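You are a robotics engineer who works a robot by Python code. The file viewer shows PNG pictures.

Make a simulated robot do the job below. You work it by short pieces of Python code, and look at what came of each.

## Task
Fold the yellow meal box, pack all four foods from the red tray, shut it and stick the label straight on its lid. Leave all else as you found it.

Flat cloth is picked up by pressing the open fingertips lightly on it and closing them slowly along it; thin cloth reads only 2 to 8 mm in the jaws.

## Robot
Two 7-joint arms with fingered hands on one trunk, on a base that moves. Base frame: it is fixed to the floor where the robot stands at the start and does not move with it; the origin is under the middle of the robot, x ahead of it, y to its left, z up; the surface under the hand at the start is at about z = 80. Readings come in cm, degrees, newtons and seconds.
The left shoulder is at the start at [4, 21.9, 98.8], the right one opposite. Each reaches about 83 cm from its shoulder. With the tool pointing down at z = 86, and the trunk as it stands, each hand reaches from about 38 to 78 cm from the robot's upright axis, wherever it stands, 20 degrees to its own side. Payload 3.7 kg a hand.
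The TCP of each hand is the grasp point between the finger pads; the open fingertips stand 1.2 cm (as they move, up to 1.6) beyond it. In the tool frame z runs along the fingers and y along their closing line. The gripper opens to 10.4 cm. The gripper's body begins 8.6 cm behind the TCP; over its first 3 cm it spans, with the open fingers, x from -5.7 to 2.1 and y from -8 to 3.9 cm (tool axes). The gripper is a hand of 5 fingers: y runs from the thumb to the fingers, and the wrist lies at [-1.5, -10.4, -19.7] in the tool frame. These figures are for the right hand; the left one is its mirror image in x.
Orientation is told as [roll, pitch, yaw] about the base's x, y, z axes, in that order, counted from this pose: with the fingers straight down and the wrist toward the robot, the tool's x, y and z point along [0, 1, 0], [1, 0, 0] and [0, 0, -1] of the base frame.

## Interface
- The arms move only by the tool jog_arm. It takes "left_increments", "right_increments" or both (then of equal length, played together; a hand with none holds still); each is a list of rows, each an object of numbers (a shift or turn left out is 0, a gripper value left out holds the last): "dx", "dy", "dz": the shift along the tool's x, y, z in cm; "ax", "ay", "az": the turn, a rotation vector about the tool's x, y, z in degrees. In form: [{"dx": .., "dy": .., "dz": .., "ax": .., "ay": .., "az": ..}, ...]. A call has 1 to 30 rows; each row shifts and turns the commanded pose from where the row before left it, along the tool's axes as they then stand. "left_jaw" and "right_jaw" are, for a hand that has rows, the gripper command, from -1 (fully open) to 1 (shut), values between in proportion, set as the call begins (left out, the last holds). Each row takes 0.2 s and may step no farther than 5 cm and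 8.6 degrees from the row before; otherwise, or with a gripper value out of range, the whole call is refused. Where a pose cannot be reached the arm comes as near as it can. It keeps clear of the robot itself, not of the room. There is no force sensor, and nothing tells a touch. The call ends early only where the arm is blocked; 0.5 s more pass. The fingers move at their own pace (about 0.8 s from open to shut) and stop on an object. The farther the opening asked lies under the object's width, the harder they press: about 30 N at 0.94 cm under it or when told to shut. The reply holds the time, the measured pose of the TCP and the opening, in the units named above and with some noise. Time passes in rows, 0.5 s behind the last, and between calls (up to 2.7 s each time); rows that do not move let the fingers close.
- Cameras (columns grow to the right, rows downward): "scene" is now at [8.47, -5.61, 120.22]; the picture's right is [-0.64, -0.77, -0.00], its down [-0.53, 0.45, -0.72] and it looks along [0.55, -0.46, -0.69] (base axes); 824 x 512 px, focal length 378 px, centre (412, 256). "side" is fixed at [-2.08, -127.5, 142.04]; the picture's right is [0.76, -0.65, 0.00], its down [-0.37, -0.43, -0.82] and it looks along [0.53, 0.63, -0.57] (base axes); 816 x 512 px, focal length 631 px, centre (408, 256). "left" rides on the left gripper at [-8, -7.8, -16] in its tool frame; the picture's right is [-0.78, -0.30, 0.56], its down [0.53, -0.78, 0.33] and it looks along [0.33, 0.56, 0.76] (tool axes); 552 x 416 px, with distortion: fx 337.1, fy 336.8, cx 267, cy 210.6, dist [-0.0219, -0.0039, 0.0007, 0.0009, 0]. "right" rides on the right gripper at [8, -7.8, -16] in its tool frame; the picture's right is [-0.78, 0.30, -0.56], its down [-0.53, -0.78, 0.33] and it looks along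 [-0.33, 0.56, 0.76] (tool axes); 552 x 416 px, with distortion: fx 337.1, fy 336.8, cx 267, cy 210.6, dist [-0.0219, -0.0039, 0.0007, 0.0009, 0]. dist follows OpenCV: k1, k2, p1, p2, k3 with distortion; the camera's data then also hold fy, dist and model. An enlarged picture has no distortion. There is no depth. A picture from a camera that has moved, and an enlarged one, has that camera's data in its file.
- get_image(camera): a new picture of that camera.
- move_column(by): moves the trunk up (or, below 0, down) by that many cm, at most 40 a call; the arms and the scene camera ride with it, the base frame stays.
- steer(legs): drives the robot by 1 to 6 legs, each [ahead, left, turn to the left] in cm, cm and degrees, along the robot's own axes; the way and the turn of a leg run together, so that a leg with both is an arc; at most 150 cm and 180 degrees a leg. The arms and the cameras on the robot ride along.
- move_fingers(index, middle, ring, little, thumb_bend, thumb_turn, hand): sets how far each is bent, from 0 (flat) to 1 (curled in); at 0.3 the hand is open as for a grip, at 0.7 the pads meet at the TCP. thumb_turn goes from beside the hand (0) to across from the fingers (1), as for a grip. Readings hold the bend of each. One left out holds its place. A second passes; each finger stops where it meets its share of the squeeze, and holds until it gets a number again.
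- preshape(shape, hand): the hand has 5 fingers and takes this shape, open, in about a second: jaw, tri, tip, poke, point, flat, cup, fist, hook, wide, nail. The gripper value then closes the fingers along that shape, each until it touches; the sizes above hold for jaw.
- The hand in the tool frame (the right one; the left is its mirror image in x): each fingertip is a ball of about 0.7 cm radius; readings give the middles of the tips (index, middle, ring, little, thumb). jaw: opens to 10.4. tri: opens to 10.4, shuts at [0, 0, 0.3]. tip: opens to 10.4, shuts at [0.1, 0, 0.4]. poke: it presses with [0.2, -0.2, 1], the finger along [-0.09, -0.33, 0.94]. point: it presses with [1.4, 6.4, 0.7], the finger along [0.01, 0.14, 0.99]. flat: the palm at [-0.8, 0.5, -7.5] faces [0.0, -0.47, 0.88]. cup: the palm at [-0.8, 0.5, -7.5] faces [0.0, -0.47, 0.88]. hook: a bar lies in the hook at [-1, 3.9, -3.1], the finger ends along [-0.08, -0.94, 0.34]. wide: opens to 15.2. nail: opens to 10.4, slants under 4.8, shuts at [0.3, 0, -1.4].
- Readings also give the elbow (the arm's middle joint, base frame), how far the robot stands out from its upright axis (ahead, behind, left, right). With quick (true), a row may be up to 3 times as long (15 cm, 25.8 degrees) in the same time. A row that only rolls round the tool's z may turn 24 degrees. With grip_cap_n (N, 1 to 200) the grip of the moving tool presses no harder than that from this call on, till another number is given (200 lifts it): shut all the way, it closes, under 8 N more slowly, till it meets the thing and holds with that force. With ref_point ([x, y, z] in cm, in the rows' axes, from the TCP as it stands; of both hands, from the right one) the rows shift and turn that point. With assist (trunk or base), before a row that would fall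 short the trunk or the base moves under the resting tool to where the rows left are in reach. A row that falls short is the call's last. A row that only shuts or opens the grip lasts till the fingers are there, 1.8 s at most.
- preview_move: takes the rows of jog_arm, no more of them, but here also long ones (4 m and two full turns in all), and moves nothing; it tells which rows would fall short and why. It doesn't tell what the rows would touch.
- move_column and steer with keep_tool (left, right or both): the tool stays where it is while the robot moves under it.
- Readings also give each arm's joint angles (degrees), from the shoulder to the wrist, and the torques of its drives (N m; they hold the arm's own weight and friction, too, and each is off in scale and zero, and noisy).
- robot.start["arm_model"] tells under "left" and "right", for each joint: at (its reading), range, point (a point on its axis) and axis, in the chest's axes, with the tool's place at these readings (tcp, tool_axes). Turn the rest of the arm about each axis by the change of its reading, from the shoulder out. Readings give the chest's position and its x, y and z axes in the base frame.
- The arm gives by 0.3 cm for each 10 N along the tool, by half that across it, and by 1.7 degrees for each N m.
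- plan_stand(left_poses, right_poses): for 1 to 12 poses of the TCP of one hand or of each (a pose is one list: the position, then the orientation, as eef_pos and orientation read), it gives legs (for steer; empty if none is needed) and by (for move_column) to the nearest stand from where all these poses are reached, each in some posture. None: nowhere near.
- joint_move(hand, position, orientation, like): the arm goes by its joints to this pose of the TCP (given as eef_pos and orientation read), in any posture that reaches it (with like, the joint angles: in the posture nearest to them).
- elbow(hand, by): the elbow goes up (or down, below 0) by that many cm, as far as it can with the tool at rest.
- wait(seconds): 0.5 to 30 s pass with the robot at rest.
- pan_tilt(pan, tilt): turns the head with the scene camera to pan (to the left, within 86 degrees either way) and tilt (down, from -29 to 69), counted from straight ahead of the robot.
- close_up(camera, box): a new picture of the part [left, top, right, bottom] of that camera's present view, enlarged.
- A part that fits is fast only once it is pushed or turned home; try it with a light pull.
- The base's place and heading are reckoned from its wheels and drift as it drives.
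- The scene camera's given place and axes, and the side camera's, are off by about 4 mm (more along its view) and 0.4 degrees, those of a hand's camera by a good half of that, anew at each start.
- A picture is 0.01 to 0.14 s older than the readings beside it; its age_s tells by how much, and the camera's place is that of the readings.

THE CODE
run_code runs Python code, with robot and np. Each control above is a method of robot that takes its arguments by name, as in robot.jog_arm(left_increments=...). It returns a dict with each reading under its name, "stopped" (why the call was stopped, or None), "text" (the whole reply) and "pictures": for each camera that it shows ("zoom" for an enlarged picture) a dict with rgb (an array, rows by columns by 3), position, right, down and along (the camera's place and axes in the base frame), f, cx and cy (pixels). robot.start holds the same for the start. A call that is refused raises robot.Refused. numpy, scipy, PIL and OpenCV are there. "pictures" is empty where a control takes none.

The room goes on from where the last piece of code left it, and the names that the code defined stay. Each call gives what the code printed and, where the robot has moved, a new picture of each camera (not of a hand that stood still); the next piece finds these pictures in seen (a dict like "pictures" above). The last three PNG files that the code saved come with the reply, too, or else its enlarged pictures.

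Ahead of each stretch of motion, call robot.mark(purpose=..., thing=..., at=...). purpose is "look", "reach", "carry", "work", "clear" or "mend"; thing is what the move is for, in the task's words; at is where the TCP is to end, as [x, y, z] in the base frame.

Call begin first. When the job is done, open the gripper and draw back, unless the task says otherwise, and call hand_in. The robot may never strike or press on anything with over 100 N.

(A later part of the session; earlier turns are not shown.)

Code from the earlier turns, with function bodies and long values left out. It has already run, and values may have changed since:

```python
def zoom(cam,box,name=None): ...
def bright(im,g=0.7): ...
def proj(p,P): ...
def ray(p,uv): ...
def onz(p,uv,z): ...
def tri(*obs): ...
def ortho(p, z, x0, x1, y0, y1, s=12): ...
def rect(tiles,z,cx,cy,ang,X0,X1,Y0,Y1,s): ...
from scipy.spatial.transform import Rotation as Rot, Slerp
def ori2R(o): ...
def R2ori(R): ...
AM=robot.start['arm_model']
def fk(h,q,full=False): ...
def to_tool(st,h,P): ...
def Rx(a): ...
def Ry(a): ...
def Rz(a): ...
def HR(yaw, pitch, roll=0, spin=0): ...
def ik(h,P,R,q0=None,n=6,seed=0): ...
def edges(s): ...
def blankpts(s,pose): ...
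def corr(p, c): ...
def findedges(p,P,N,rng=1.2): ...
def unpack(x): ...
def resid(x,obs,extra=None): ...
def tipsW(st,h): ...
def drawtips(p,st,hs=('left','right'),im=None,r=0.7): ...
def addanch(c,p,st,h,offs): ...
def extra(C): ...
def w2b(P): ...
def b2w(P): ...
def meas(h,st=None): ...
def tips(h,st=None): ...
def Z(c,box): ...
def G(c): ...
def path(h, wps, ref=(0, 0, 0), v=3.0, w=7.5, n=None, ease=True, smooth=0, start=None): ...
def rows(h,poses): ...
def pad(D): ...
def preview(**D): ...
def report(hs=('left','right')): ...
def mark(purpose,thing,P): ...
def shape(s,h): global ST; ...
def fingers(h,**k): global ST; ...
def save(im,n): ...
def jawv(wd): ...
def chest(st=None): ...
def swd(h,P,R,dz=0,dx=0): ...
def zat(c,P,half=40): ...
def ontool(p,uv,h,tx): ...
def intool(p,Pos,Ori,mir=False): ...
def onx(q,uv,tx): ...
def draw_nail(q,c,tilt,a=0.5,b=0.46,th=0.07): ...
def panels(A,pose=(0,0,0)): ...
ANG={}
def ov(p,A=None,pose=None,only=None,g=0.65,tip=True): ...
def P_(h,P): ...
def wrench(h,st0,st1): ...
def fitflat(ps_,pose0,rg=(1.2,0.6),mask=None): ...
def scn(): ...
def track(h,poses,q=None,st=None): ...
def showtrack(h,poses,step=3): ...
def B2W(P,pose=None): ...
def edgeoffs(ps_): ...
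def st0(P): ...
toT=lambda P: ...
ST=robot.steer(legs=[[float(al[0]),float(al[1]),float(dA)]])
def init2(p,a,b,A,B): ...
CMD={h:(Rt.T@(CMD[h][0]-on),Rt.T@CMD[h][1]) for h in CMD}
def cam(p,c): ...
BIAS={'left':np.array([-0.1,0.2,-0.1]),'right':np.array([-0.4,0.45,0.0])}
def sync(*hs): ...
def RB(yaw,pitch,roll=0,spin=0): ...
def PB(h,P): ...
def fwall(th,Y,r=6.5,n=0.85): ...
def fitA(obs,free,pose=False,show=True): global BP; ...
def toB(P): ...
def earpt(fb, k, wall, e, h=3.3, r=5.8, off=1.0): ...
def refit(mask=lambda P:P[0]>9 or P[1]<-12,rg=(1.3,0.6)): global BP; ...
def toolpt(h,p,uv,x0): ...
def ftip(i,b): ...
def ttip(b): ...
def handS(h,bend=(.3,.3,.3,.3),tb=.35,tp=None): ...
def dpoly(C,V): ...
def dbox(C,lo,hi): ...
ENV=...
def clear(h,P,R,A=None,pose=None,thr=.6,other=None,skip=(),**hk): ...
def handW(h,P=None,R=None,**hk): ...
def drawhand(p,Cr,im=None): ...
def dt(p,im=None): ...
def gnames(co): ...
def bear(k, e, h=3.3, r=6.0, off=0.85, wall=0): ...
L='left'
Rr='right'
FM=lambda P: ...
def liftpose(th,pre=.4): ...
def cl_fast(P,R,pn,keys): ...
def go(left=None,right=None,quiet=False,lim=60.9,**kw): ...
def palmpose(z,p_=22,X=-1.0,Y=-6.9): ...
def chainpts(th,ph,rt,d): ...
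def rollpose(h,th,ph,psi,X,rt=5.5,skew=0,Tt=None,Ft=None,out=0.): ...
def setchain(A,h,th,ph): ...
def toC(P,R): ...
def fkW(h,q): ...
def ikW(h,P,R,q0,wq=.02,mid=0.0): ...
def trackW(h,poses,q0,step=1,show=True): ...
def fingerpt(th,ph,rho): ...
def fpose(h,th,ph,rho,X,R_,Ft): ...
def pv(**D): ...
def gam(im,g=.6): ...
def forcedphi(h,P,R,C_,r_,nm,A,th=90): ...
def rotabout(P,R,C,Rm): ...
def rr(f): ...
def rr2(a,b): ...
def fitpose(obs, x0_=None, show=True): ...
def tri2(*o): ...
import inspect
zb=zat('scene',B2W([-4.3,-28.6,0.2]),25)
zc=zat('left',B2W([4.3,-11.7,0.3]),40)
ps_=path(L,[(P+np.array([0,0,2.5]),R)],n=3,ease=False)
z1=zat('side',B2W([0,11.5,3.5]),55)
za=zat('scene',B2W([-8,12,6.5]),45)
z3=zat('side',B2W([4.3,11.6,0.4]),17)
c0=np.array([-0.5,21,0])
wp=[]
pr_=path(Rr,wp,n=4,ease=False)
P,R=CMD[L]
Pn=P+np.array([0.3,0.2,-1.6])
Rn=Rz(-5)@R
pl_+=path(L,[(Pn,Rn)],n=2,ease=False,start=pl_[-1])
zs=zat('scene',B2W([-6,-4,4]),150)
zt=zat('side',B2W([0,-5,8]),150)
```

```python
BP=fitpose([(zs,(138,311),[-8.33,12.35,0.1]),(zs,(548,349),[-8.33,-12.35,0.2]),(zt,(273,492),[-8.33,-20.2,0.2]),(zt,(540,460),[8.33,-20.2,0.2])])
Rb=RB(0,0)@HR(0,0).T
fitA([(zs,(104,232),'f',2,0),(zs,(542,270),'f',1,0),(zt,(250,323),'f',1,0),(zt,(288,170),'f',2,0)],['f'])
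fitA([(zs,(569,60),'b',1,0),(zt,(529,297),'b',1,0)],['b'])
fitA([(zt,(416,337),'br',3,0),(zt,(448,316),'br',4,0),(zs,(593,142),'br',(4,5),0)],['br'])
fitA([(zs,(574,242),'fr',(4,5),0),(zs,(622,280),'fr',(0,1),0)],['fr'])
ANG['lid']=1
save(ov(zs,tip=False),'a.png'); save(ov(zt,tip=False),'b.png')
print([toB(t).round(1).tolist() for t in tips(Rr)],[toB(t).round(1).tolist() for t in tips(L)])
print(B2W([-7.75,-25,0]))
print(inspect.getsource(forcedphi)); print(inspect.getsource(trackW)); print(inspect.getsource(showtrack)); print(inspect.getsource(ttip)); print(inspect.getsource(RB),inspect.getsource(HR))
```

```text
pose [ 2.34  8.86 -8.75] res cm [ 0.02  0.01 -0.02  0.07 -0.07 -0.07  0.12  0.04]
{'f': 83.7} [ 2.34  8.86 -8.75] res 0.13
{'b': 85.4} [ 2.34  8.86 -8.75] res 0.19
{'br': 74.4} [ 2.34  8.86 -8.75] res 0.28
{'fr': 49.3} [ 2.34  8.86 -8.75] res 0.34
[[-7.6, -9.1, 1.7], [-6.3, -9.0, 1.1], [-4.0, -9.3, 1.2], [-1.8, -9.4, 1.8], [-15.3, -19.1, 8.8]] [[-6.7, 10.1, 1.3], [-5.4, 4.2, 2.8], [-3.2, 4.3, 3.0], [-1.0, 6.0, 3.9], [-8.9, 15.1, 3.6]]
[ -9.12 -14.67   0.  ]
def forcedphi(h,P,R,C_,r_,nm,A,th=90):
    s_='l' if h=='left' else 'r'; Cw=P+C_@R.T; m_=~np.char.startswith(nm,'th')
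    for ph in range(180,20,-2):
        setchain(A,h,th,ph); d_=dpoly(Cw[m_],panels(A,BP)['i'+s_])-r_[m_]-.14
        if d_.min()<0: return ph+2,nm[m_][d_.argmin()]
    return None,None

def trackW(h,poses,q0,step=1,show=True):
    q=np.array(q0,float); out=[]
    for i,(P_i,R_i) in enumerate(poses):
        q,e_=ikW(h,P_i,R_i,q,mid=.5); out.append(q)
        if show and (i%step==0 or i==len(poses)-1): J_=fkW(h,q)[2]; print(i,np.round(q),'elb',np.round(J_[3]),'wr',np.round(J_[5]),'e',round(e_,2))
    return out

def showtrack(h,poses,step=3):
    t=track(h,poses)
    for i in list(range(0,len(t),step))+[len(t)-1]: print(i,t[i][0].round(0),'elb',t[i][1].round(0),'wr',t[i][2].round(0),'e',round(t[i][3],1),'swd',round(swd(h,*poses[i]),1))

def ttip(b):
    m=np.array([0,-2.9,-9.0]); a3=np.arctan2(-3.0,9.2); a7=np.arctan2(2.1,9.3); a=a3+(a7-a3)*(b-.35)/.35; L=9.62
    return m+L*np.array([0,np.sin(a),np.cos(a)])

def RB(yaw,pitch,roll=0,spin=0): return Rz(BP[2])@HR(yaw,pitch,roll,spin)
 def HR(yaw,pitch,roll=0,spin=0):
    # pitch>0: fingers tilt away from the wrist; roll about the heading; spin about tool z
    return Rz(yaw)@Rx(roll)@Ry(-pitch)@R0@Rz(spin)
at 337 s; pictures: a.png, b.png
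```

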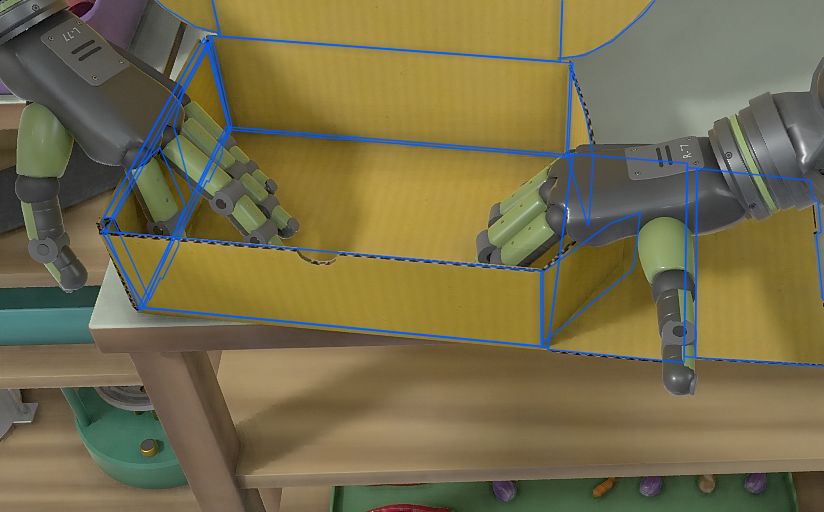

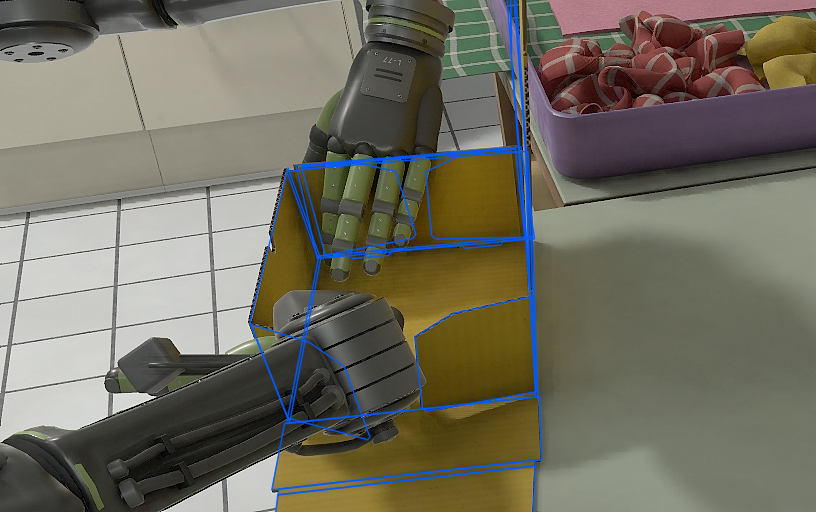

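```python
Rb=RB(0,0)@HR(0,0).T
def jawtips(w):
    b=.7-.4*w/10.4
    y=w/2+.7
    return np.array([[.6,y,.55],[-1.1,y,.6],[-2.8,y+.1,.2],[-4.3,y,-1.5],[0,-y-.1,.4]])
tpj=jawtips(7.0)
C_,r_,nm_=handS(Rr,tp=tpj); nm_=np.array(nm_)
def forcedear(P,R,ear):
    A=dict(ANG); Cw=P+C_@R.T
    for e in range(178,20,-1):
        A[ear]=e; d_=dpoly(Cw,panels(A,BP)[ear])-r_-.14
        if d_.min()<0: return e+1,nm_[d_.argmin()]
    return None
for Y in (-18.5,-15,-12,-9,-8,-7.5,-7,-6.5):
    P=B2W([0,Y,4.5]); R=RB(0,0)
    print(Y,forcedear(P,R,'fr'),forcedear(P,R,'br'),{k:v for k,v in clear(Rr,P,R,tp=tpj,other=handW(L),thr=1.0).items() if k[:2] not in('fr','br')})
P,R=CMD[Rr]; print(toB(P))
w1=[(B2W([-5.0,-10.8,4]),R),(B2W([-4.5,-11.5,10]),R)]
p1=path(Rr,w1,v=3.5)
w2=[(B2W([-2.5,-15,11]),RB(45,10,5)),(B2W([0,-18.5,10]),RB(0,0))]
p2=path(Rr,w2,v=3.5,w=8,start=p1[-1])
w3=[(B2W([0,-18.5,4.5]),RB(0,0)),(B2W([0,-7.3,4.5]),RB(0,0))]
p3=path(Rr,w3,v=2.5,start=p2[-1])
print(len(p1),len(p2),len(p3))
q=trackW(Rr,p1+p2+p3,ST['right_joint angles'],step=3)
print(pv(right=p1+p2+p3))
```

```text
-18.5 (44, np.str_('thumb1')) (47, np.str_('index')) {}
-15 (73, np.str_('thumb1')) (76, np.str_('index')) {}
-12 (106, np.str_('thumb1')) (109, np.str_('index')) {}
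-9 (136, np.str_('thumb1')) (138, np.str_('indextip')) {}
-8 (143, np.str_('thumb1')) (144, np.str_('indextip')) {}
-7.5 (145, np.str_('thumb1')) (147, np.str_('indextip')) {}
-7 (148, np.str_('thumb1')) (149, np.str_('indextip')) {}
-6.5 (150, np.str_('thumb1')) (151, np.str_('indextip')) {}
[ -6.92 -12.14  -0.41]
5 14 8
0 [ 71.  33. -84.  77. 135. -54. -64.] elb [-24. -37.  19.] wr [ -2. -19.  14.] e 0.0
3 [ 79.  32. -83.  76. 137. -59. -57.] elb [-23. -37.  23.] wr [  0. -19.  22.] e 0.0
6 [ 84.  38. -87.  86. 131. -48. -43.] elb [-25. -39.  25.] wr [ -3. -20.  25.] e 0.0
9 [ 100.   42. -105.  101.  105.  -30.   -0.] elb [-26. -41.  32.] wr [ -8. -19.  27.] e 0.0
12 [ 105.   41. -108.  109.   67.  -41.   51.] elb [-26. -41.  34.] wr [-12. -16.  29.] e 0.0
15 [ 107.   35. -108.  109.   62.  -59.   75.] elb [-25. -38.  35.] wr [-12. -12.  29.] e 0.0
18 [ 108.   29. -109.  104.   65.  -72.   88.] elb [-23. -35.  36.] wr [-11.  -9.  30.] e 0.0
21 [ 102.   27. -112.  103.   58.  -69.   93.] elb [-22. -35.  33.] wr [-11.  -9.  24.] e 0.0
24 [ 100.   15. -110.   94.   60.  -72.   95.] elb [-20. -28.  33.] wr [-10.  -2.  24.] e 0.0
26 [  99.    9. -109.   88.   62.  -73.   95.] elb [-19. -25.  32.] wr [-9.  2. 24.] e 0.0
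27 every row is in reach
at 337 s; pictures: scene, side
```

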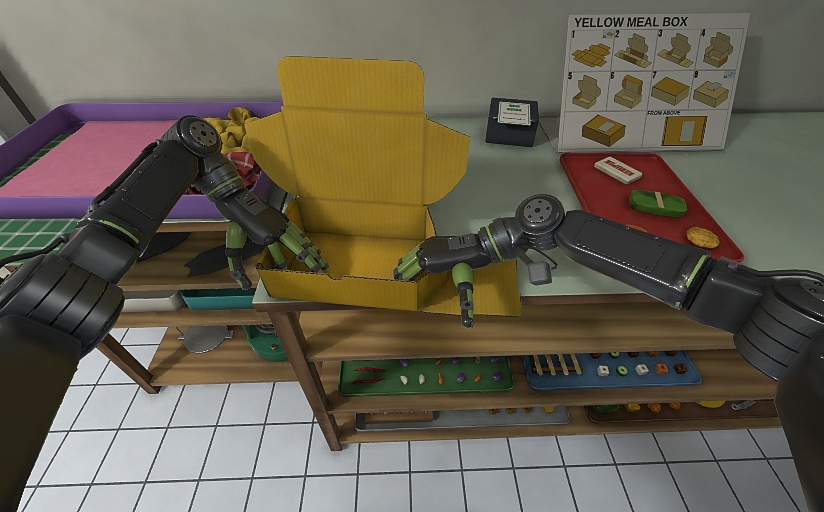

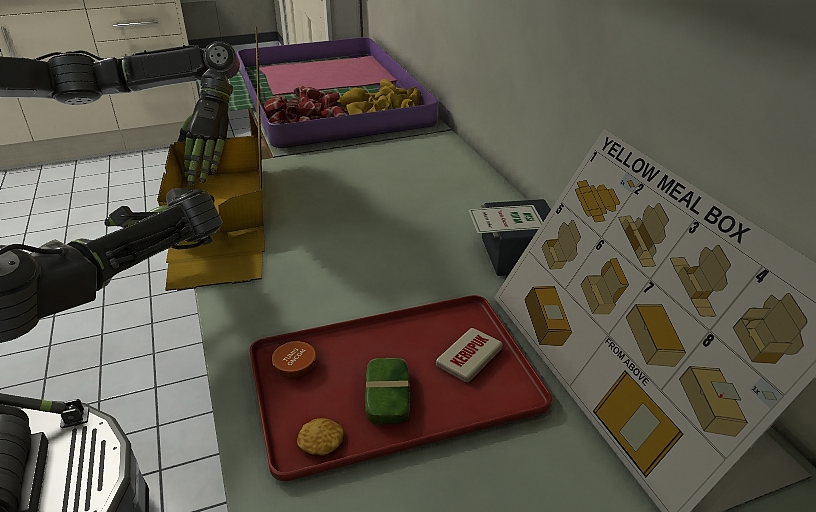

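```python
mark('work','yellow meal box: hold it',CMD[L][0])
fingers(L,middle=.2,ring=.27)
BIAS[Rr]=np.array([0.,0,0])
mark('reach','yellow meal box: right ears',p2[-1][0])
go(right=p1[:-1],quiet=True)
p2=path(Rr,[p1[-1]]+w2,v=3.5,w=8)
go(right=p2,right_jaw=-0.35)
print(ST['right_shape'],ST['right_bend'],ST['right_fingertips']); report([L])
zs=zat('scene',B2W([-2,-8,4]),120)
save(bright(zs['rgb'],.7),'a.png')
zt=zat('side',B2W([0,-8,6]),100)
save(bright(zt['rgb'],.6),'b.png')
```

```text
left [0.33, 0.2, 0.15, 0.0, 0.85, 0.44] [[-0.88, 5.41, 0.43], [1.18, 7.73, 0.1], [2.86, 7.74, -0.58], [4.76, 7.77, -3.78], [-4.8, 0.1, -1.04]]
right tcp [-0.77 -9.58 10.56] err [-0.3  -0.16  0.56] [ 0.6 -0.7  0.2] w 7.08 q [117.7, 25.7, -120.5, 105.1, 69.9, -63.4, 93.2] elb [-24. -34.  41.]
    tips [[3.4, -10.15, 10.35], [-1.38, -10.48, 15.21], [-1.91, -12.02, 16.0], [-2.16, -13.07, 16.67], [-5.0, -8.89, 10.32]] tq [22.26, -0.55, 5.04, -2.06, -0.99, -0.08, 0.0]
nail [0.44, 0.93, 0.95, 0.96, 0.44, 1.0] [[0.06, 4.2, 0.25], [-0.92, -0.42, -4.67], [-2.52, -0.71, -5.48], [-3.58, -0.79, -6.16], [0.05, -4.29, 0.2]]
left tcp [-0.49 23.97  1.79] err [-0.04 -0.49  1.02] [-1.2  0.1  1.7] w 6.31 q [71.1, 26.5, -52.7, 41.3, 92.9, -110.4, -86.5] elb [-20.  34.  20.]
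    tips [[-3.14, 18.04, 1.78], [-1.94, 16.3, 1.21], [-0.28, 15.5, 1.44], [2.28, 14.52, 4.52], [-4.96, 25.25, 4.09]] tq [6.36, 1.7, -0.04, 0.67, -1.49, 0.08, 0.66]
at 343 s; pictures: scene, right, left, side, a.png, b.png
```

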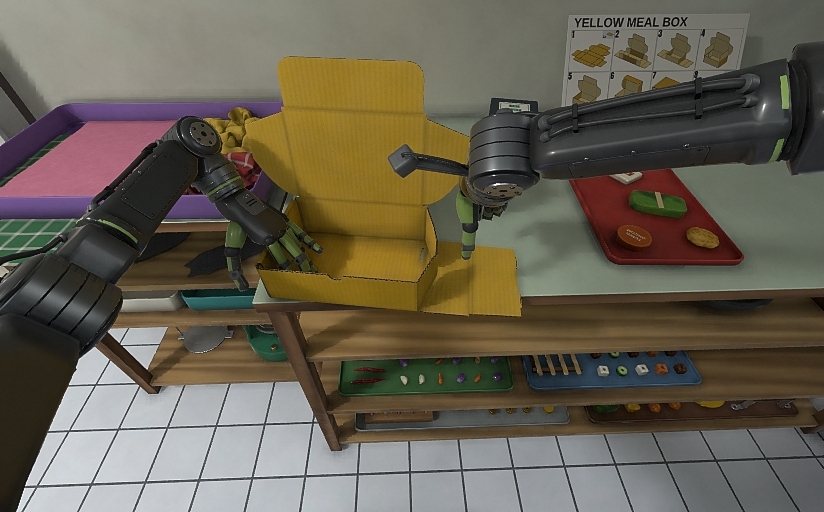

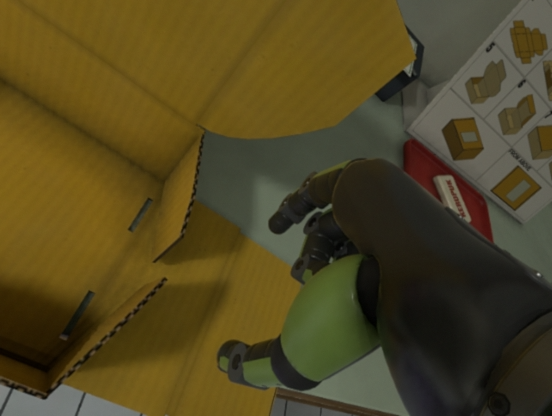

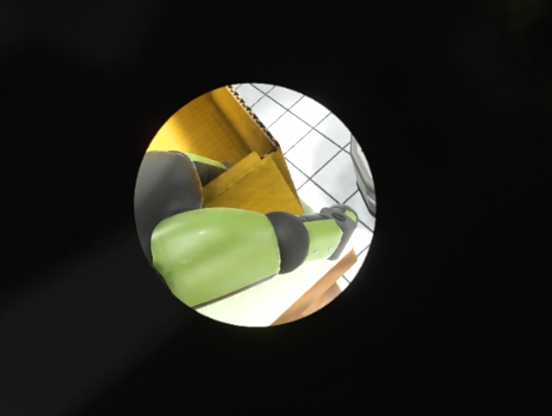

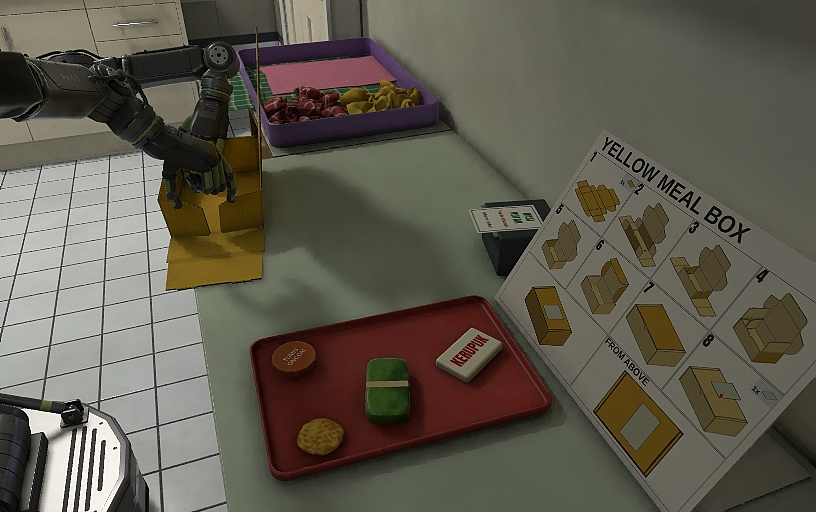

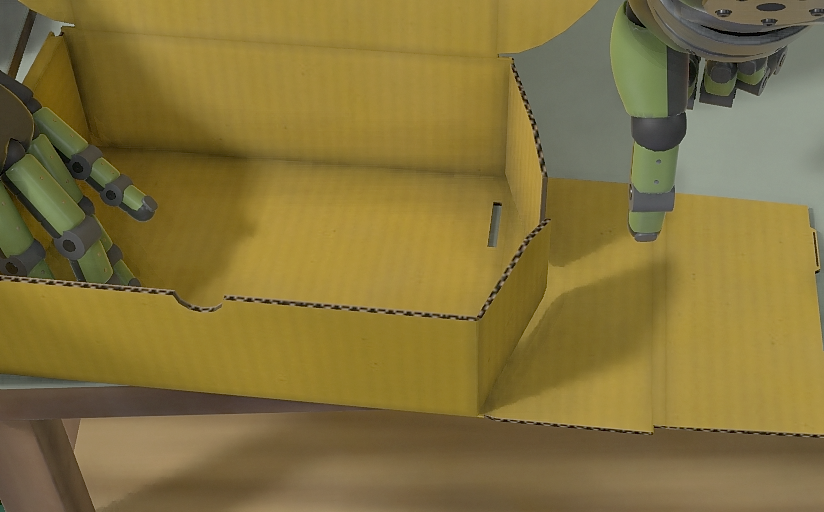

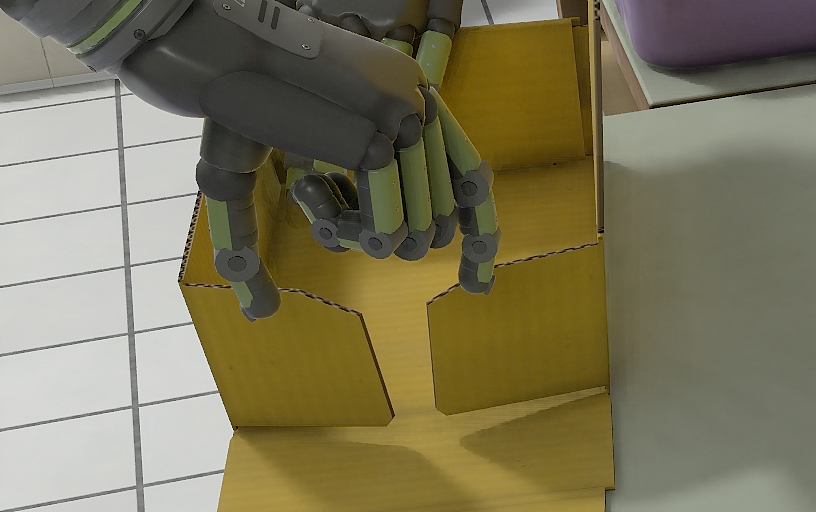

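```python
fitA([(zs,(548,221),'fr',3,0),(zt,(360,314),'fr',3,0),(zt,(310,292),'fr',4,0)],['fr'])
fitA([(zs,(545,178),'br',3,0),(zt,(428,304),'br',3,0)],['br'])
tpj=np.array(ST['right_fingertips']); tpj[0,1]+=.35; tpj[4,1]-=.35
C_,r_,nm_=handS(Rr,tp=tpj); nm_=np.array(nm_)
for Y in (-18.5,-17.5,-9,-8,-7.5,-7,-6.5,-6):
    P=B2W([0,Y,4.5]); R=RB(0,0)
    print(Y,forcedear(P,R,'fr'),forcedear(P,R,'br'),{k:v for k,v in clear(Rr,P,R,tp=tpj,other=handW(L),thr=1.0).items() if k[:2] not in('fr','br')})
print(toB(meas(Rr)[0]))
```

```text
{'fr': 70.6} [ 2.34  8.86 -8.75] res 0.52
{'br': 73.4} [ 2.34  8.86 -8.75] res 0.06
-18.5 (43, np.str_('thumb1')) (43, np.str_('index')) {}
-17.5 (50, np.str_('thumb1')) (50, np.str_('index')) {}
-9 (138, np.str_('thumb1')) (137, np.str_('indextip')) {}
-8 (145, np.str_('thumb1')) (144, np.str_('indextip')) {}
-7.5 (147, np.str_('thumb1')) (146, np.str_('indextip')) {}
-7 (150, np.str_('thumb1')) (149, np.str_('indextip')) {}
-6.5 (152, np.str_('thumb1')) (151, np.str_('indextip')) {}
-6 (154, np.str_('thumb1')) (153, np.str_('indextip')) {}
[ -0.27 -18.7   10.56]
at 343 s; pictures: none, as the robot has not moved
```

```python
BIAS[Rr]=np.array([-0.2,-0.1,0.4])
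w3=[(PB(Rr,[0,-18.3,6.0]),RB(0,0)),(PB(Rr,[0,-16.5,4.4]),RB(0,0)),(PB(Rr,[0,-6.8,4.4]),RB(0,0))]
p3=path(Rr,w3,v=2.2)
print(pv(right=p3))
mark('work','yellow meal box: right ears',p3[-1][0])
go(right=p3,right_jaw=-0.48)
print(toB(meas(Rr)[0]),ST['right_fingertips'])
pr=G('right')
zs=zat('scene',B2W([0,-4,4]),120)
save(bright(zs['rgb'],.7),'a.png')
zt=zat('side',B2W([0,-8,6]),100)
save(bright(zt['rgb'],.6),'b.png')
```

```text
9 every row is in reach
right tcp [1.36 2.19 4.8 ] err [-0.15 -0.06  0.8 ] [ 0.5 -0.6  0.2] w 7.3 q [104.7, 6.1, -115.1, 87.7, 66.0, -67.3, 98.1] elb [-19. -23.  35.]
    tips [[5.78, 1.49, 4.43], [0.76, 1.3, 9.46], [0.22, -0.25, 10.25], [-0.02, -1.29, 10.92], [-3.18, 2.89, 4.58]] tq [23.52, 0.74, 4.84, -1.37, -1.06, 0.13, 0.07]
[ 0.04 -6.75  4.8 ] [[-0.03, 4.47, 0.41], [-0.92, -0.42, -4.67], [-2.52, -0.71, -5.48], [-3.58, -0.79, -6.16], [0.02, -4.59, 0.18]]
at 346 s; pictures: scene, right, side, a.png, b.png
```

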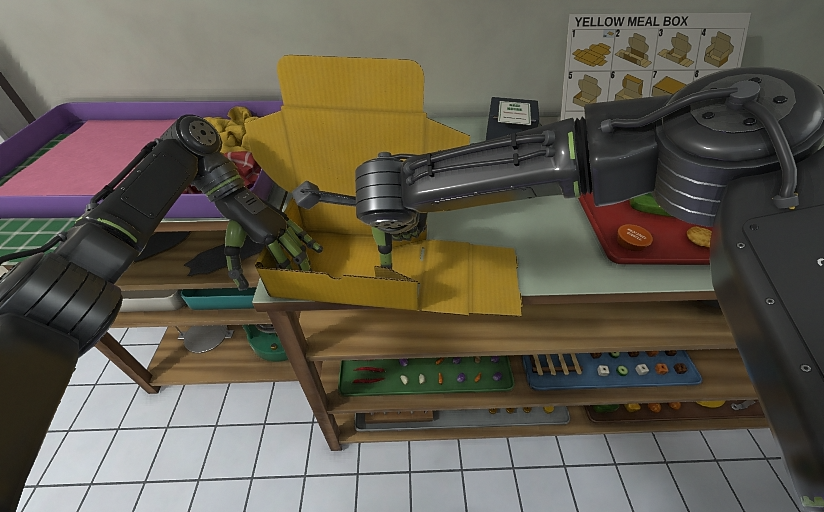

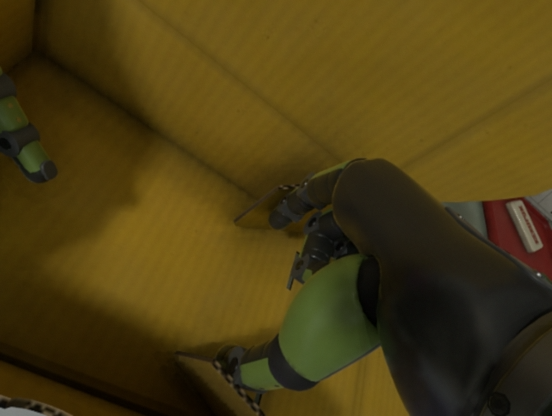

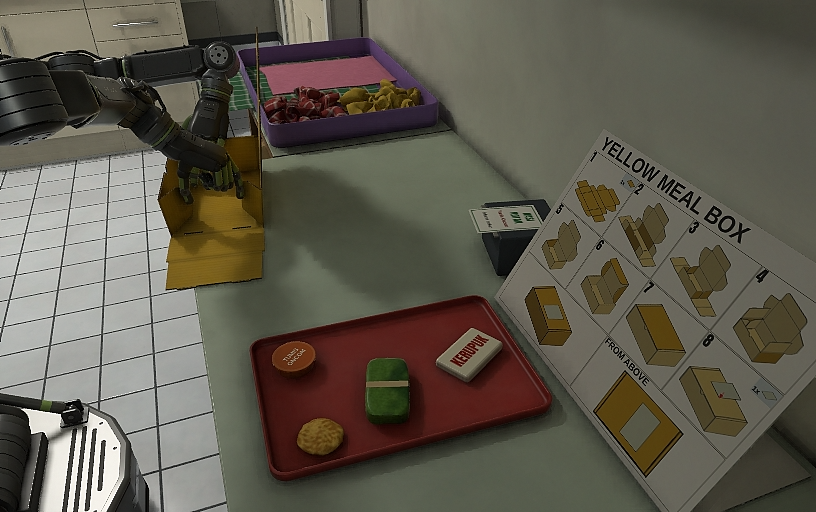

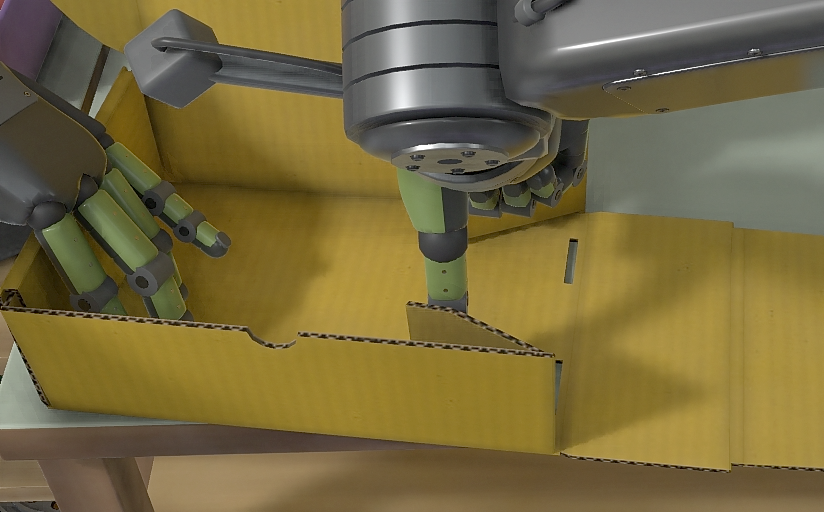

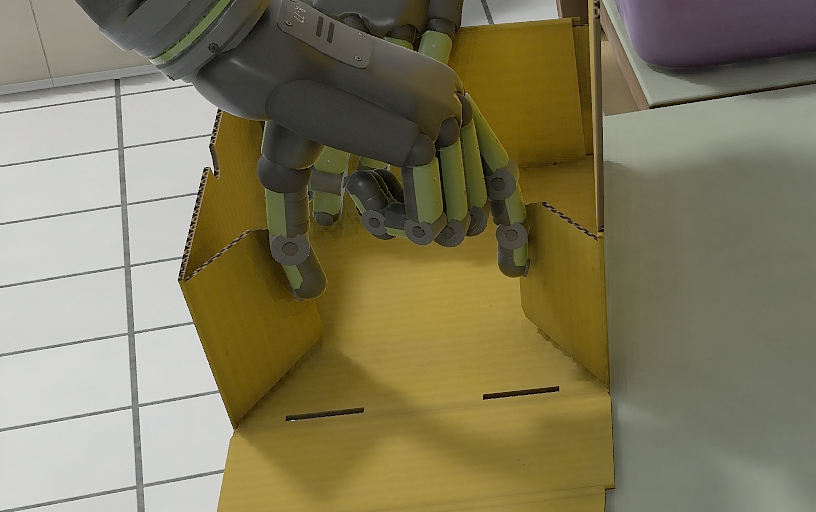

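```python
ANG.update(fr=148,br=148)
fitA([(zs,(408,303),'fr',3,0),(zs,(464,313),'fr',4,0),(zt,(248,231),'fr',4,0),(zt,(323,340),'fr',1,0)],['fr'])
fitA([(zt,(542,204),'br',4,0),(zt,(526,317),'br',1,0),(pr,(234,221),'br',(2,3),0)],['br'])
print(AM['right'] if isinstance(AM,dict) and 'right' in AM else type(AM))
```

```text
{'fr': 151.4} [ 2.34  8.86 -8.75] res 0.27
{'br': 149.4} [ 2.34  8.86 -8.75] res 0.14
{'at': [7.55, 86.06, 46.71, 103.52, 90.58, -107.53, 11.06], 'range': [[-66.0, 170.0], [-23.0, 147.0], [-147.0, 147.0], [2.0, 144.0], [-164.0, 164.0], [-115.0, 115.0], [-172.0, 172.0]], 'point': [[3.93, -14.82, 0.1], [3.93, -21.68, 0.11], [4.02, -31.17, -0.51], [5.38, -53.42, -0.35], [10.97, -53.64, 7.43], [22.23, -49.92, 23.43], [25.54, -49.94, 19.04]], 'axis': [[0.0, -1.0, 0.0024], [-0.9912, -0.0003, -0.1321], [0.0091, -0.9978, -0.0657], [-0.8119, -0.0457, 0.582], [0.5654, 0.1865, 0.8034], [0.1535, -0.9809, 0.1197], [0.6024, -0.0031, -0.7982]], 'slides': [False, False, False, False, False, False, False], 'tcp': [32.69, -48.5, 3.71], 'tool_axes': [[-0.0003, 1.0, -0.0041], [1.0, 0.0003, 0.0008], [0.0008, -0.0041, -1.0]]}
at 346 s; pictures: none, as the robot has not moved
```

```python
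ANG.update(fr=86,br=86)
tpR=np.array([[.6,5.9,.3],[-1.1,5.9,.4],[-2.8,6,0],[-4.3,5.7,-1.9],[0,-.8,.3]])
FtR=np.array([-.25,5.9,.35]); TtR=np.array([0,-.8,.3])
C_,r_,nm_=handS(Rr,tp=tpR); nm_=np.array(nm_)
def tipP(Pb,R): return (B2W(Pb)-R@FtR,R)
def approach(yw,pt,rl=0):
    R1=RB(yw,pt,rl)
    return [(B2W([0,-7.2,10.0]),RB(0,0)),(B2W([-4,-16,10.5]),RB(yw*.5,15,rl*.3)),(B2W([-12,-24,5]),RB(yw,42,rl*.7)),tipP([-10.3,-24.8,-1.7],R1),tipP([-5.8,-24.8,-1.7],R1)]
def rollkeys(yw,pt,rl=0,rl2=-10):
    K=[]
    K.append(fpose(Rr,0,0,4.0,-5.8,RB(yw,pt,rl),FtR))
    K.append(fpose(Rr,20,13,4.1,-5.4,RB(yw,pt,rl),FtR))
    K.append(fpose(Rr,45,32,4.2,-3.6,RB(yw+3,pt,rl),FtR))
    K.append(fpose(Rr,70,52,4.3,-2.6,RB(34,58,rl2),FtR))
    K.append(fpose(Rr,90,72,4.3,-2.4,RB(62,38,rl2),FtR))
    for (y_,p_,z_,X_) in ((72,31,5.7,-3.9),(82,16,5.2,-3.2),(87,5,4.0,-2.8)):
        R=RB(y_,p_,rl2); K.append((B2W([X_,-13.2,z_])-R@TtR,R))
    return K
for yw,pt in ((0,62),(15,62),(25,60)):
    pa=path(Rr,approach(yw,pt),v=4,w=8); K=rollkeys(yw,pt); pb=path(Rr,K,v=2,w=6,start=pa[-1])
    print(yw,pt,len(pa),len(pb)); showtrack(Rr,pa+pb,step=4)
    print(pv(right=pa)); 
    sub=pa[::2]+[pa[-1]]+K
    print(pv(right=sub))
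```

```text
0 62 13 25
0 [ 106.    6. -114.   87.   68.  -68.   96.] elb [-19. -23.  35.] wr [-9.  2. 26.] e 0.0 swd 47.1
4 [ 116.   21. -122.  123.   46.  -79.  120.] elb [-23. -31.  40.] wr [-21.  -6.  26.] e 0.0 swd 32.8
8 [  93.    8. -147.  137.    4. -115.  152.] elb [-19. -25.  27.] wr [-36. -10.   9.] e 7.6 swd 26.7
12 [  57.   28. -129.  107.  -48. -115.  123.] elb [-27. -35.  11.] wr [-32. -12.  -7.] e 0.2 swd 39.6
16 [  63.   31. -125.  119.  -47. -115.  114.] elb [-26. -37.  14.] wr [-32. -11.   0.] e 0.1 swd 34.4
20 [  71.   31. -121.  124.  -42. -108.  109.] elb [-24. -36.  18.] wr [-29. -10.   6.] e 0.0 swd 32.1
24 [  85.   39. -129.  126.  -45.  -78.  114.] elb [-25. -40.  24.] wr [-26. -16.   9.] e 0.0 swd 31.4
28 [ 101.   42. -133.  122.  -43.  -44.  123.] elb [-26. -42.  31.] wr [-20. -19.  14.] e 0.0 swd 33.3
32 [  99.   44. -120.  108.  -59.   -3.  137.] elb [-27. -42.  31.] wr [-12. -20.  18.] e 0.0 swd 39.1
36 [ 106.   31. -122.   96.  -57.   22.  139.] elb [-23. -37.  35.] wr [ -7. -15.  23.] e 0.0 swd 43.7
37 [ 107.   29. -123.   95.  -57.   24.  140.] elb [-23. -36.  35.] wr [ -7. -15.  23.] e 0.0 swd 44.3
13 every row is in reach
16 every row is in reach
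15 62 13 23
0 [ 106.    6. -114.   87.   68.  -68.   96.] elb [-19. -23.  35.] wr [-9.  2. 26.] e 0.0 swd 47.1
4 [ 116.   26. -123.  125.   40.  -73.  114.] elb [-24. -34.  39.] wr [-21.  -9.  25.] e 0.0 swd 31.6
8 [  89.   32. -147.  139.  -32. -108.  128.] elb [-23. -38.  26.] wr [-34. -17.   8.] e 1.6 swd 25.3
12 [  68.   30. -145.  109.  -52. -109.  136.] elb [-25. -37.  16.] wr [-32. -19.  -7.] e 0.0 swd 38.8
16 [  77.   34. -145.  121.  -50. -108.  130.] elb [-25. -38.  20.] wr [-32. -18.   0.] e 0.0 swd 33.4
20 [  88.   32. -141.  126.  -43.  -99.  126.] elb [-23. -37.  25.] wr [-28. -16.   6.] e 0.0 swd 31.2
24 [ 105.   32. -147.  125.  -42.  -70.  130.] elb [-24. -37.  33.] wr [-23. -18.  11.] e 0.0 swd 31.9
28 [ 114.   33. -146.  116.  -54.  -34.  147.] elb [-25. -38.  37.] wr [-16. -19.  17.] e 0.0 swd 35.9
32 [ 124.   20. -147.  104.  -95.  -21.  172.] elb [-24. -31.  43.] wr [-10. -15.  23.] e 10.7 swd 41.5
35 [ 132.    4. -147.  103.  -99.  -23.  172.] elb [-26. -22.  48.] wr [-12.  -7.  27.] e 21.3 swd 44.3
13 right hand would fall short: row 8 (row 8: joint 4 at its end (1 is at the shoulder); short by 1.2 cm and 3.0 degrees; another posture of the arm reaches the last pose; with assist the robot looks for a place from which the rows are in reach)
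16 every row is in reach
25 60 13 23
0 [ 106.    6. -114.   87.   68.  -68.   96.] elb [-19. -23.  36.] wr [-9.  2. 26.] e 0.0 swd 47.1
4 [ 115.   30. -123.  127.   36.  -68.  110.] elb [-25. -36.  39.] wr [-21. -10.  25.] e 0.0 swd 31.0
8 [  90.   47. -147.  139.  -44.  -86.  123.] elb [-28. -44.  26.] wr [-34. -21.   9.] e 0.0 swd 25.2
12 [  69.   40. -144.  110.  -63.  -94.  138.] elb [-28. -41.  17.] wr [-31. -23.  -6.] e 0.0 swd 38.5
16 [  79.   44. -145.  122.  -60.  -91.  133.] elb [-28. -43.  22.] wr [-31. -22.   1.] e 0.0 swd 33.2
20 [  89.   42. -140.  127.  -51.  -84.  128.] elb [-26. -42.  26.] wr [-27. -19.   7.] e 0.0 swd 31.0
24 [ 100.   37. -140.  125.  -43.  -65.  124.] elb [-25. -40.  31.] wr [-23. -18.  11.] e 0.0 swd 32.0
28 [ 111.   37. -140.  116.  -52.  -30.  141.] elb [-26. -39.  36.] wr [-16. -19.  17.] e 0.0 swd 36.0
32 [  94.   41. -108.  102.  -74.   18.  149.] elb [-26. -41.  29.] wr [ -9. -18.  21.] e 0.0 swd 41.5
35 [  98.   33. -110.   95.  -72.   32.  148.] elb [-23. -37.  31.] wr [ -7. -15.  23.] e 0.0 swd 44.3
13 every row is in reach
16 every row is in reach
at 346 s; pictures: scene, side
```

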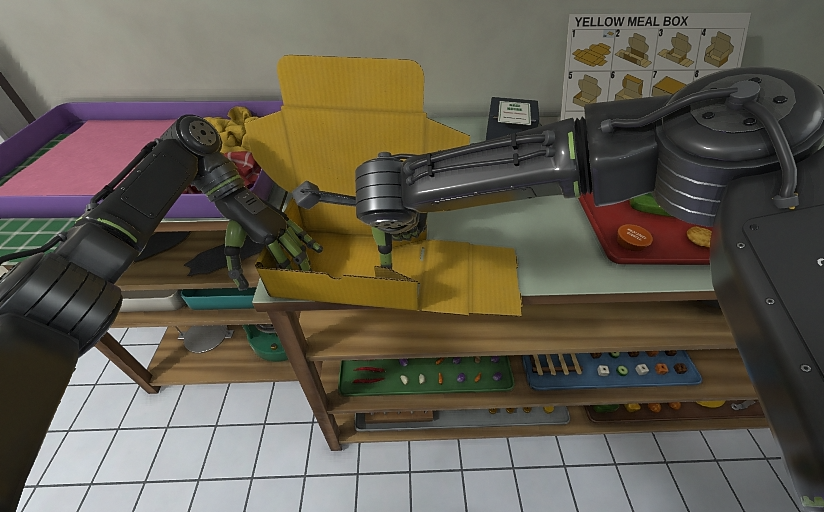

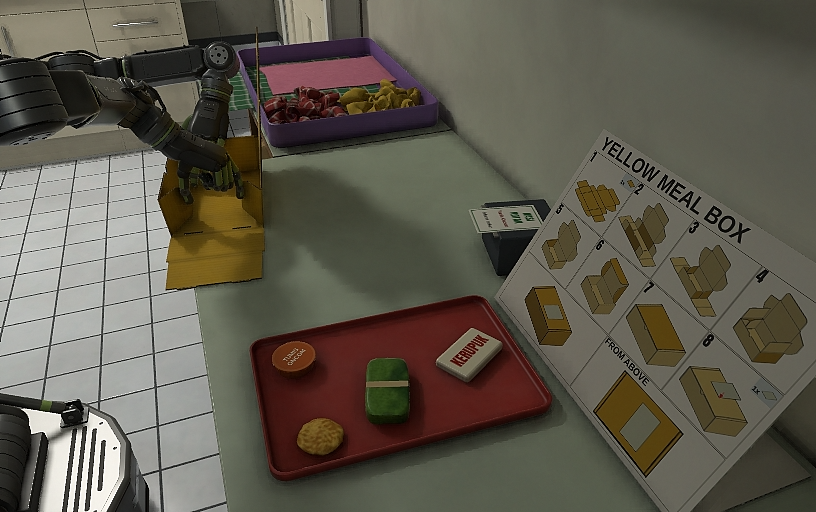

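```python
print(ENV)
fax=np.array([0,.6,.8])
def RS(yw,pt,spin): return RB(yw,pt)@Rot.from_rotvec(fax*np.radians(spin)).as_matrix()
It=np.array([.6,5.9,.3])
def startpose(R,Y=-24.8):
    best=None
    for X in np.arange(-11,-3,.1):
        for z in np.arange(-.9,-3.5,-.1):
            P=B2W([X,Y,z])-R@It; Cw=P+C_@R.T
            pn=panels(ANG,BP); d=min((dpoly(Cw,pn[k])-r_-.14).min() for k in ('sr','or','ir'))
            if d>.3: break
        dt_=(dbox(Cw,*ENV['table'])-r_).min()
        if dt_<.35: break
        best=(X,z,P)
    return best
ANG.update(sr=0,**{'or':0,'ir':0})
for yw,pt,sp in ((25,60,0),(40,60,0),(50,58,0),(50,58,25),(50,58,45),(60,55,25),(60,55,45),(60,50,45)):
    R=RS(yw,pt,sp); X,z,P=startpose(R)
    print(yw,pt,sp,'index X',round(X,1),'z',round(z,1),'tips',[toB(P+R@t).round(1).tolist() for t in tpR],'wr',(P+R@np.array([-1.5,-10.4,-19.7])).round(0),round(swd(Rr,P,R)))
```

```text
{'table': ((-5.1, -150, -4), (60, 25, 0)), 'ntable': ((15.7, 25.7, -4), (60, 120, 0)), 'tub': ((17, 28.4, 0), (58, 100, 6.2)), 'tray': ((0, -61, 0), (35, -36.8, 2))}
25 60 0 index X -5.6 z -1.5 tips [[-5.6, -24.8, -1.5], [-4.8, -26.3, -1.5], [-4.4, -28.0, -1.3], [-5.3, -30.1, -0.6], [-8.4, -26.8, -7.3]] wr [-31. -24.  -6.] 39
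40 60 0 index X -6.4 z -1.5 tips [[-6.4, -24.8, -1.5], [-5.2, -26.0, -1.5], [-4.4, -27.5, -1.3], [-4.8, -29.8, -0.6], [-8.6, -27.4, -7.3]] wr [-28. -30.  -6.] 41
50 58 0 index X -6.9 z -1.7 tips [[-6.9, -24.8, -1.7], [-5.5, -25.8, -1.8], [-4.4, -27.1, -1.5], [-4.4, -29.5, -0.7], [-8.7, -27.9, -7.4]] wr [-26. -33.  -5.] 42
50 58 25 index X -6.9 z -1.3 tips [[-6.9, -24.8, -1.3], [-5.6, -25.7, -2.1], [-4.5, -26.9, -2.5], [-4.3, -29.3, -2.5], [-10.5, -26.4, -6.7]] wr [-26. -33.  -5.] 42
50 58 45 index X -6.6 z -1.4 tips [[-6.6, -24.8, -1.4], [-5.6, -25.4, -2.6], [-4.6, -26.5, -3.6], [-4.4, -28.8, -4.2], [-11.5, -25.4, -5.9]] wr [-27. -32.  -6.] 42
60 55 25 index X -7.5 z -1.3 tips [[-7.5, -24.8, -1.3], [-6.1, -25.5, -2.1], [-4.8, -26.5, -2.5], [-4.2, -28.9, -2.4], [-10.9, -27.3, -6.5]] wr [-24. -35.  -4.] 44
60 55 45 index X -7.0 z -1.6 tips [[-7.0, -24.8, -1.6], [-5.9, -25.3, -2.8], [-4.8, -26.2, -3.8], [-4.2, -28.5, -4.3], [-11.9, -26.5, -5.9]] wr [-24. -35.  -5.] 44
60 50 45 index X -6.5 z -2.3 tips [[-6.5, -24.8, -2.3], [-5.5, -25.4, -3.5], [-4.4, -26.4, -4.5], [-3.8, -28.7, -4.8], [-11.5, -26.8, -6.3]] wr [-23. -35.  -3.] 43
at 346 s; pictures: none, as the robot has not moved
```

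```python
tpR=np.array([[.6,5.9,.3],[-1.1,5.9,.4],[-2.8,6,0],[-4.3,4.3,-1.5],[0,-.8,.3]])
C_,r_,nm_=handS(Rr,tp=tpR); nm_=np.array(nm_)
def idxP(Pb,R): return (B2W(Pb)-R@It,R)
def approach(yw,pt,X=-6.9,Y=-23.7):
    R1=RB(yw,pt)
    return [(B2W([0,-7.2,10.0]),RB(0,0)),(B2W([-3,-17,11]),RB(35,8)),(B2W([-11,-25,5]),RB(yw+8,32)),idxP([-12,Y,0.5],RB(yw+2,pt-4)),idxP([-11.5,Y,-1.8],R1),idxP([X,Y,-1.8],R1)]
def rollkeys(yw,pt,rl2=0):
    K=[]
    K.append(fpose(Rr,0,0,2.9,-6.9,RB(yw,pt),It))
    K.append(fpose(Rr,20,13,3.0,-6.3,RB(yw,pt),It))
    K.append(fpose(Rr,45,32,3.4,-4.6,RB(yw,pt),It))
    K.append(fpose(Rr,70,52,3.9,-3.5,RB(yw+3,54,rl2*.5),It))
    K.append(fpose(Rr,90,72,4.2,-3.0,RB(66,38,rl2),It))
    for (y_,p_,z_,X_) in ((74,31,5.7,-3.6),(83,16,5.2,-3.0),(88,5,4.0,-2.6)):
        R=RB(y_,p_,rl2); K.append((B2W([X_,-13.2,z_])-R@TtR,R))
    return K
for yw,pt in ((48,58),):
    pa=path(Rr,approach(yw,pt),v=4,w=8); K=rollkeys(yw,pt); pb=path(Rr,K,v=2,w=6,start=pa[-1])
    print(yw,pt,len(pa),len(pb)); showtrack(Rr,pa+pb,step=3)
    for i,(P,R) in enumerate(pa): print(i,clear(Rr,P,R,tp=tpR,thr=.5,other=handW(L)))
    print(pv(right=pa)); 
    print(pv(right=pa+K))
```

```text
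48 58 16 21
0 [ 106.    6. -114.   87.   68.  -68.   96.] elb [-19. -23.  36.] wr [-9.  2. 26.] e 0.0 swd 47.1
3 [ 112.   21. -114.  103.   65.  -60.   85.] elb [-22. -31.  38.] wr [-12.  -5.  29.] e 0.0 swd 41.3
6 [ 113.   42. -117.  118.   56.  -42.   66.] elb [-28. -41.  37.] wr [-15. -16.  28.] e 0.0 swd 35.1
9 [  94.   69. -116.  130.   16.  -18.   68.] elb [-38. -50.  28.] wr [-23. -27.  19.] e 0.0 swd 29.3
12 [-21.  38.  -4. 121. -71.  24. 104.] elb [-58. -40.   4.] wr [-30. -31.   3.] e 0.0 swd 33.6
15 [-14.  20.   1. 102. -59.  39.  79.] elb [-56. -31.  -2.] wr [-27. -31.  -5.] e 0.0 swd 41.7
18 [-13.  26.  -2. 110. -62.  31.  90.] elb [-55. -35.  -1.] wr [-26. -31.  -0.] e 0.0 swd 38.2
21 [ -6.  35. -12. 117. -71.  17. 107.] elb [-52. -39.   2.] wr [-24. -29.   5.] e 0.0 swd 35.4
24 [ 28.  57. -56. 120. -61. -12. 116.] elb [-41. -47.  12.] wr [-22. -25.   9.] e 0.0 swd 34.1
27 [ 63.  56. -85. 116. -30. -10. 100.] elb [-33. -46.  19.] wr [-17. -22.  14.] e 0.0 swd 35.7
30 [  90.   47. -109.  105.  -17.    6.  100.] elb [-28. -43.  27.] wr [-11. -21.  17.] e 0.0 swd 40.6
33 [ 105.   34. -125.   94.  -17.   21.  108.] elb [-24. -38.  34.] wr [ -6. -19.  21.] e 0.0 swd 44.7
36 [ 111.   23. -133.   85.  -19.   31.  113.] elb [-22. -32.  37.] wr [ -3. -15.  23.] e 0.0 swd 47.8
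36 [ 111.   23. -133.   85.  -19.   31.  113.] elb [-22. -32.  37.] wr [ -3. -15.  23.] e 0.0 swd 47.8
0 {'br:little': 0.25, 'br:littletip': 0.23}
1 {}
2 {}
3 {}
4 {}
5 {}
6 {}
7 {}
8 {}
9 {}
10 {}
11 {}
12 {}
13 {}
14 {}
15 {'ir:ring': 0.32, 'table:ringtip': 0.29}
16 every row is in reach
24 every row is in reach
at 346 s; pictures: scene, side
```

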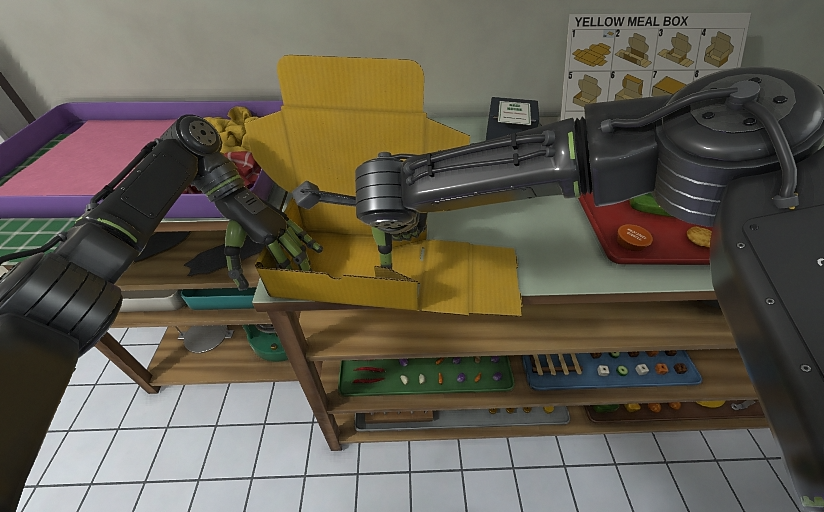

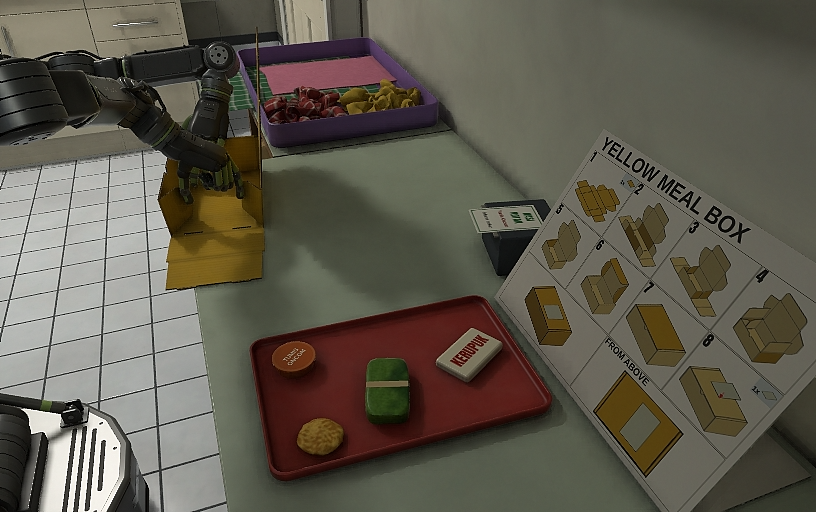

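```python
wps=approach(48,58)[:-1]
wps[0]=(B2W([0,-7.2,9.6]),RB(0,0))
pa=path(Rr,wps,v=3.8,w=7.5,smooth=0)
print(len(pa),pv(right=pa))
mark('reach','yellow meal box: right side flap',pa[-1][0])
go(right=pa)
fingers(Rr,index=.3,middle=.3,ring=.3,little=.42,thumb_bend=.7)
report([Rr])
zs=zat('scene',B2W([-4,-16,2]),120)
save(bright(zs['rgb'],.7),'a.png')
zt=zat('side',B2W([-4,-16,3]),100)
save(bright(zt['rgb'],.6),'b.png')
```

```text
16 16 every row is in reach
right tcp [-14.97 -15.34  -6.21] err [-0.11  0.07  0.43] [ 0.8 -0.6 -0.1] w 7.91 q [-22.9, 21.1, 0.2, 108.3, -52.4, 36.3, 72.2] elb [-60. -32.  -0.]
    tips [[-12.89, -13.64, -2.45], [-17.66, -18.73, -4.17], [-17.3, -20.5, -4.01], [-17.12, -21.72, -3.73], [-16.65, -16.79, -10.4]] tq [3.56, 2.61, 1.5, 6.43, 0.37, 0.34, -0.04]
right [0.31, 0.75, 0.78, 0.8, 0.71, 1.0] [[0.54, 5.79, 0.29], [-0.93, 1.07, -1.92], [-2.73, 0.35, -2.63], [-3.85, 0.07, -3.8], [0.51, -0.94, 0.31]]
right tcp [-14.96 -15.33  -6.21] err [-0.09  0.09  0.43] [ 0.8 -0.6 -0.1] w 5.15 q [-22.9, 21.1, 0.1, 108.3, -52.4, 36.3, 72.2] elb [-60. -32.  -0.]
    tips [[-12.78, -12.88, -1.39], [-15.22, -16.75, -4.31], [-14.84, -18.76, -4.57], [-15.02, -20.35, -4.21], [-15.45, -15.07, -7.17]] tq [2.85, 3.16, 1.64, 6.76, 0.44, 0.41, 0.0]
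at 352 s; pictures: scene, right, side, a.png, b.png
```

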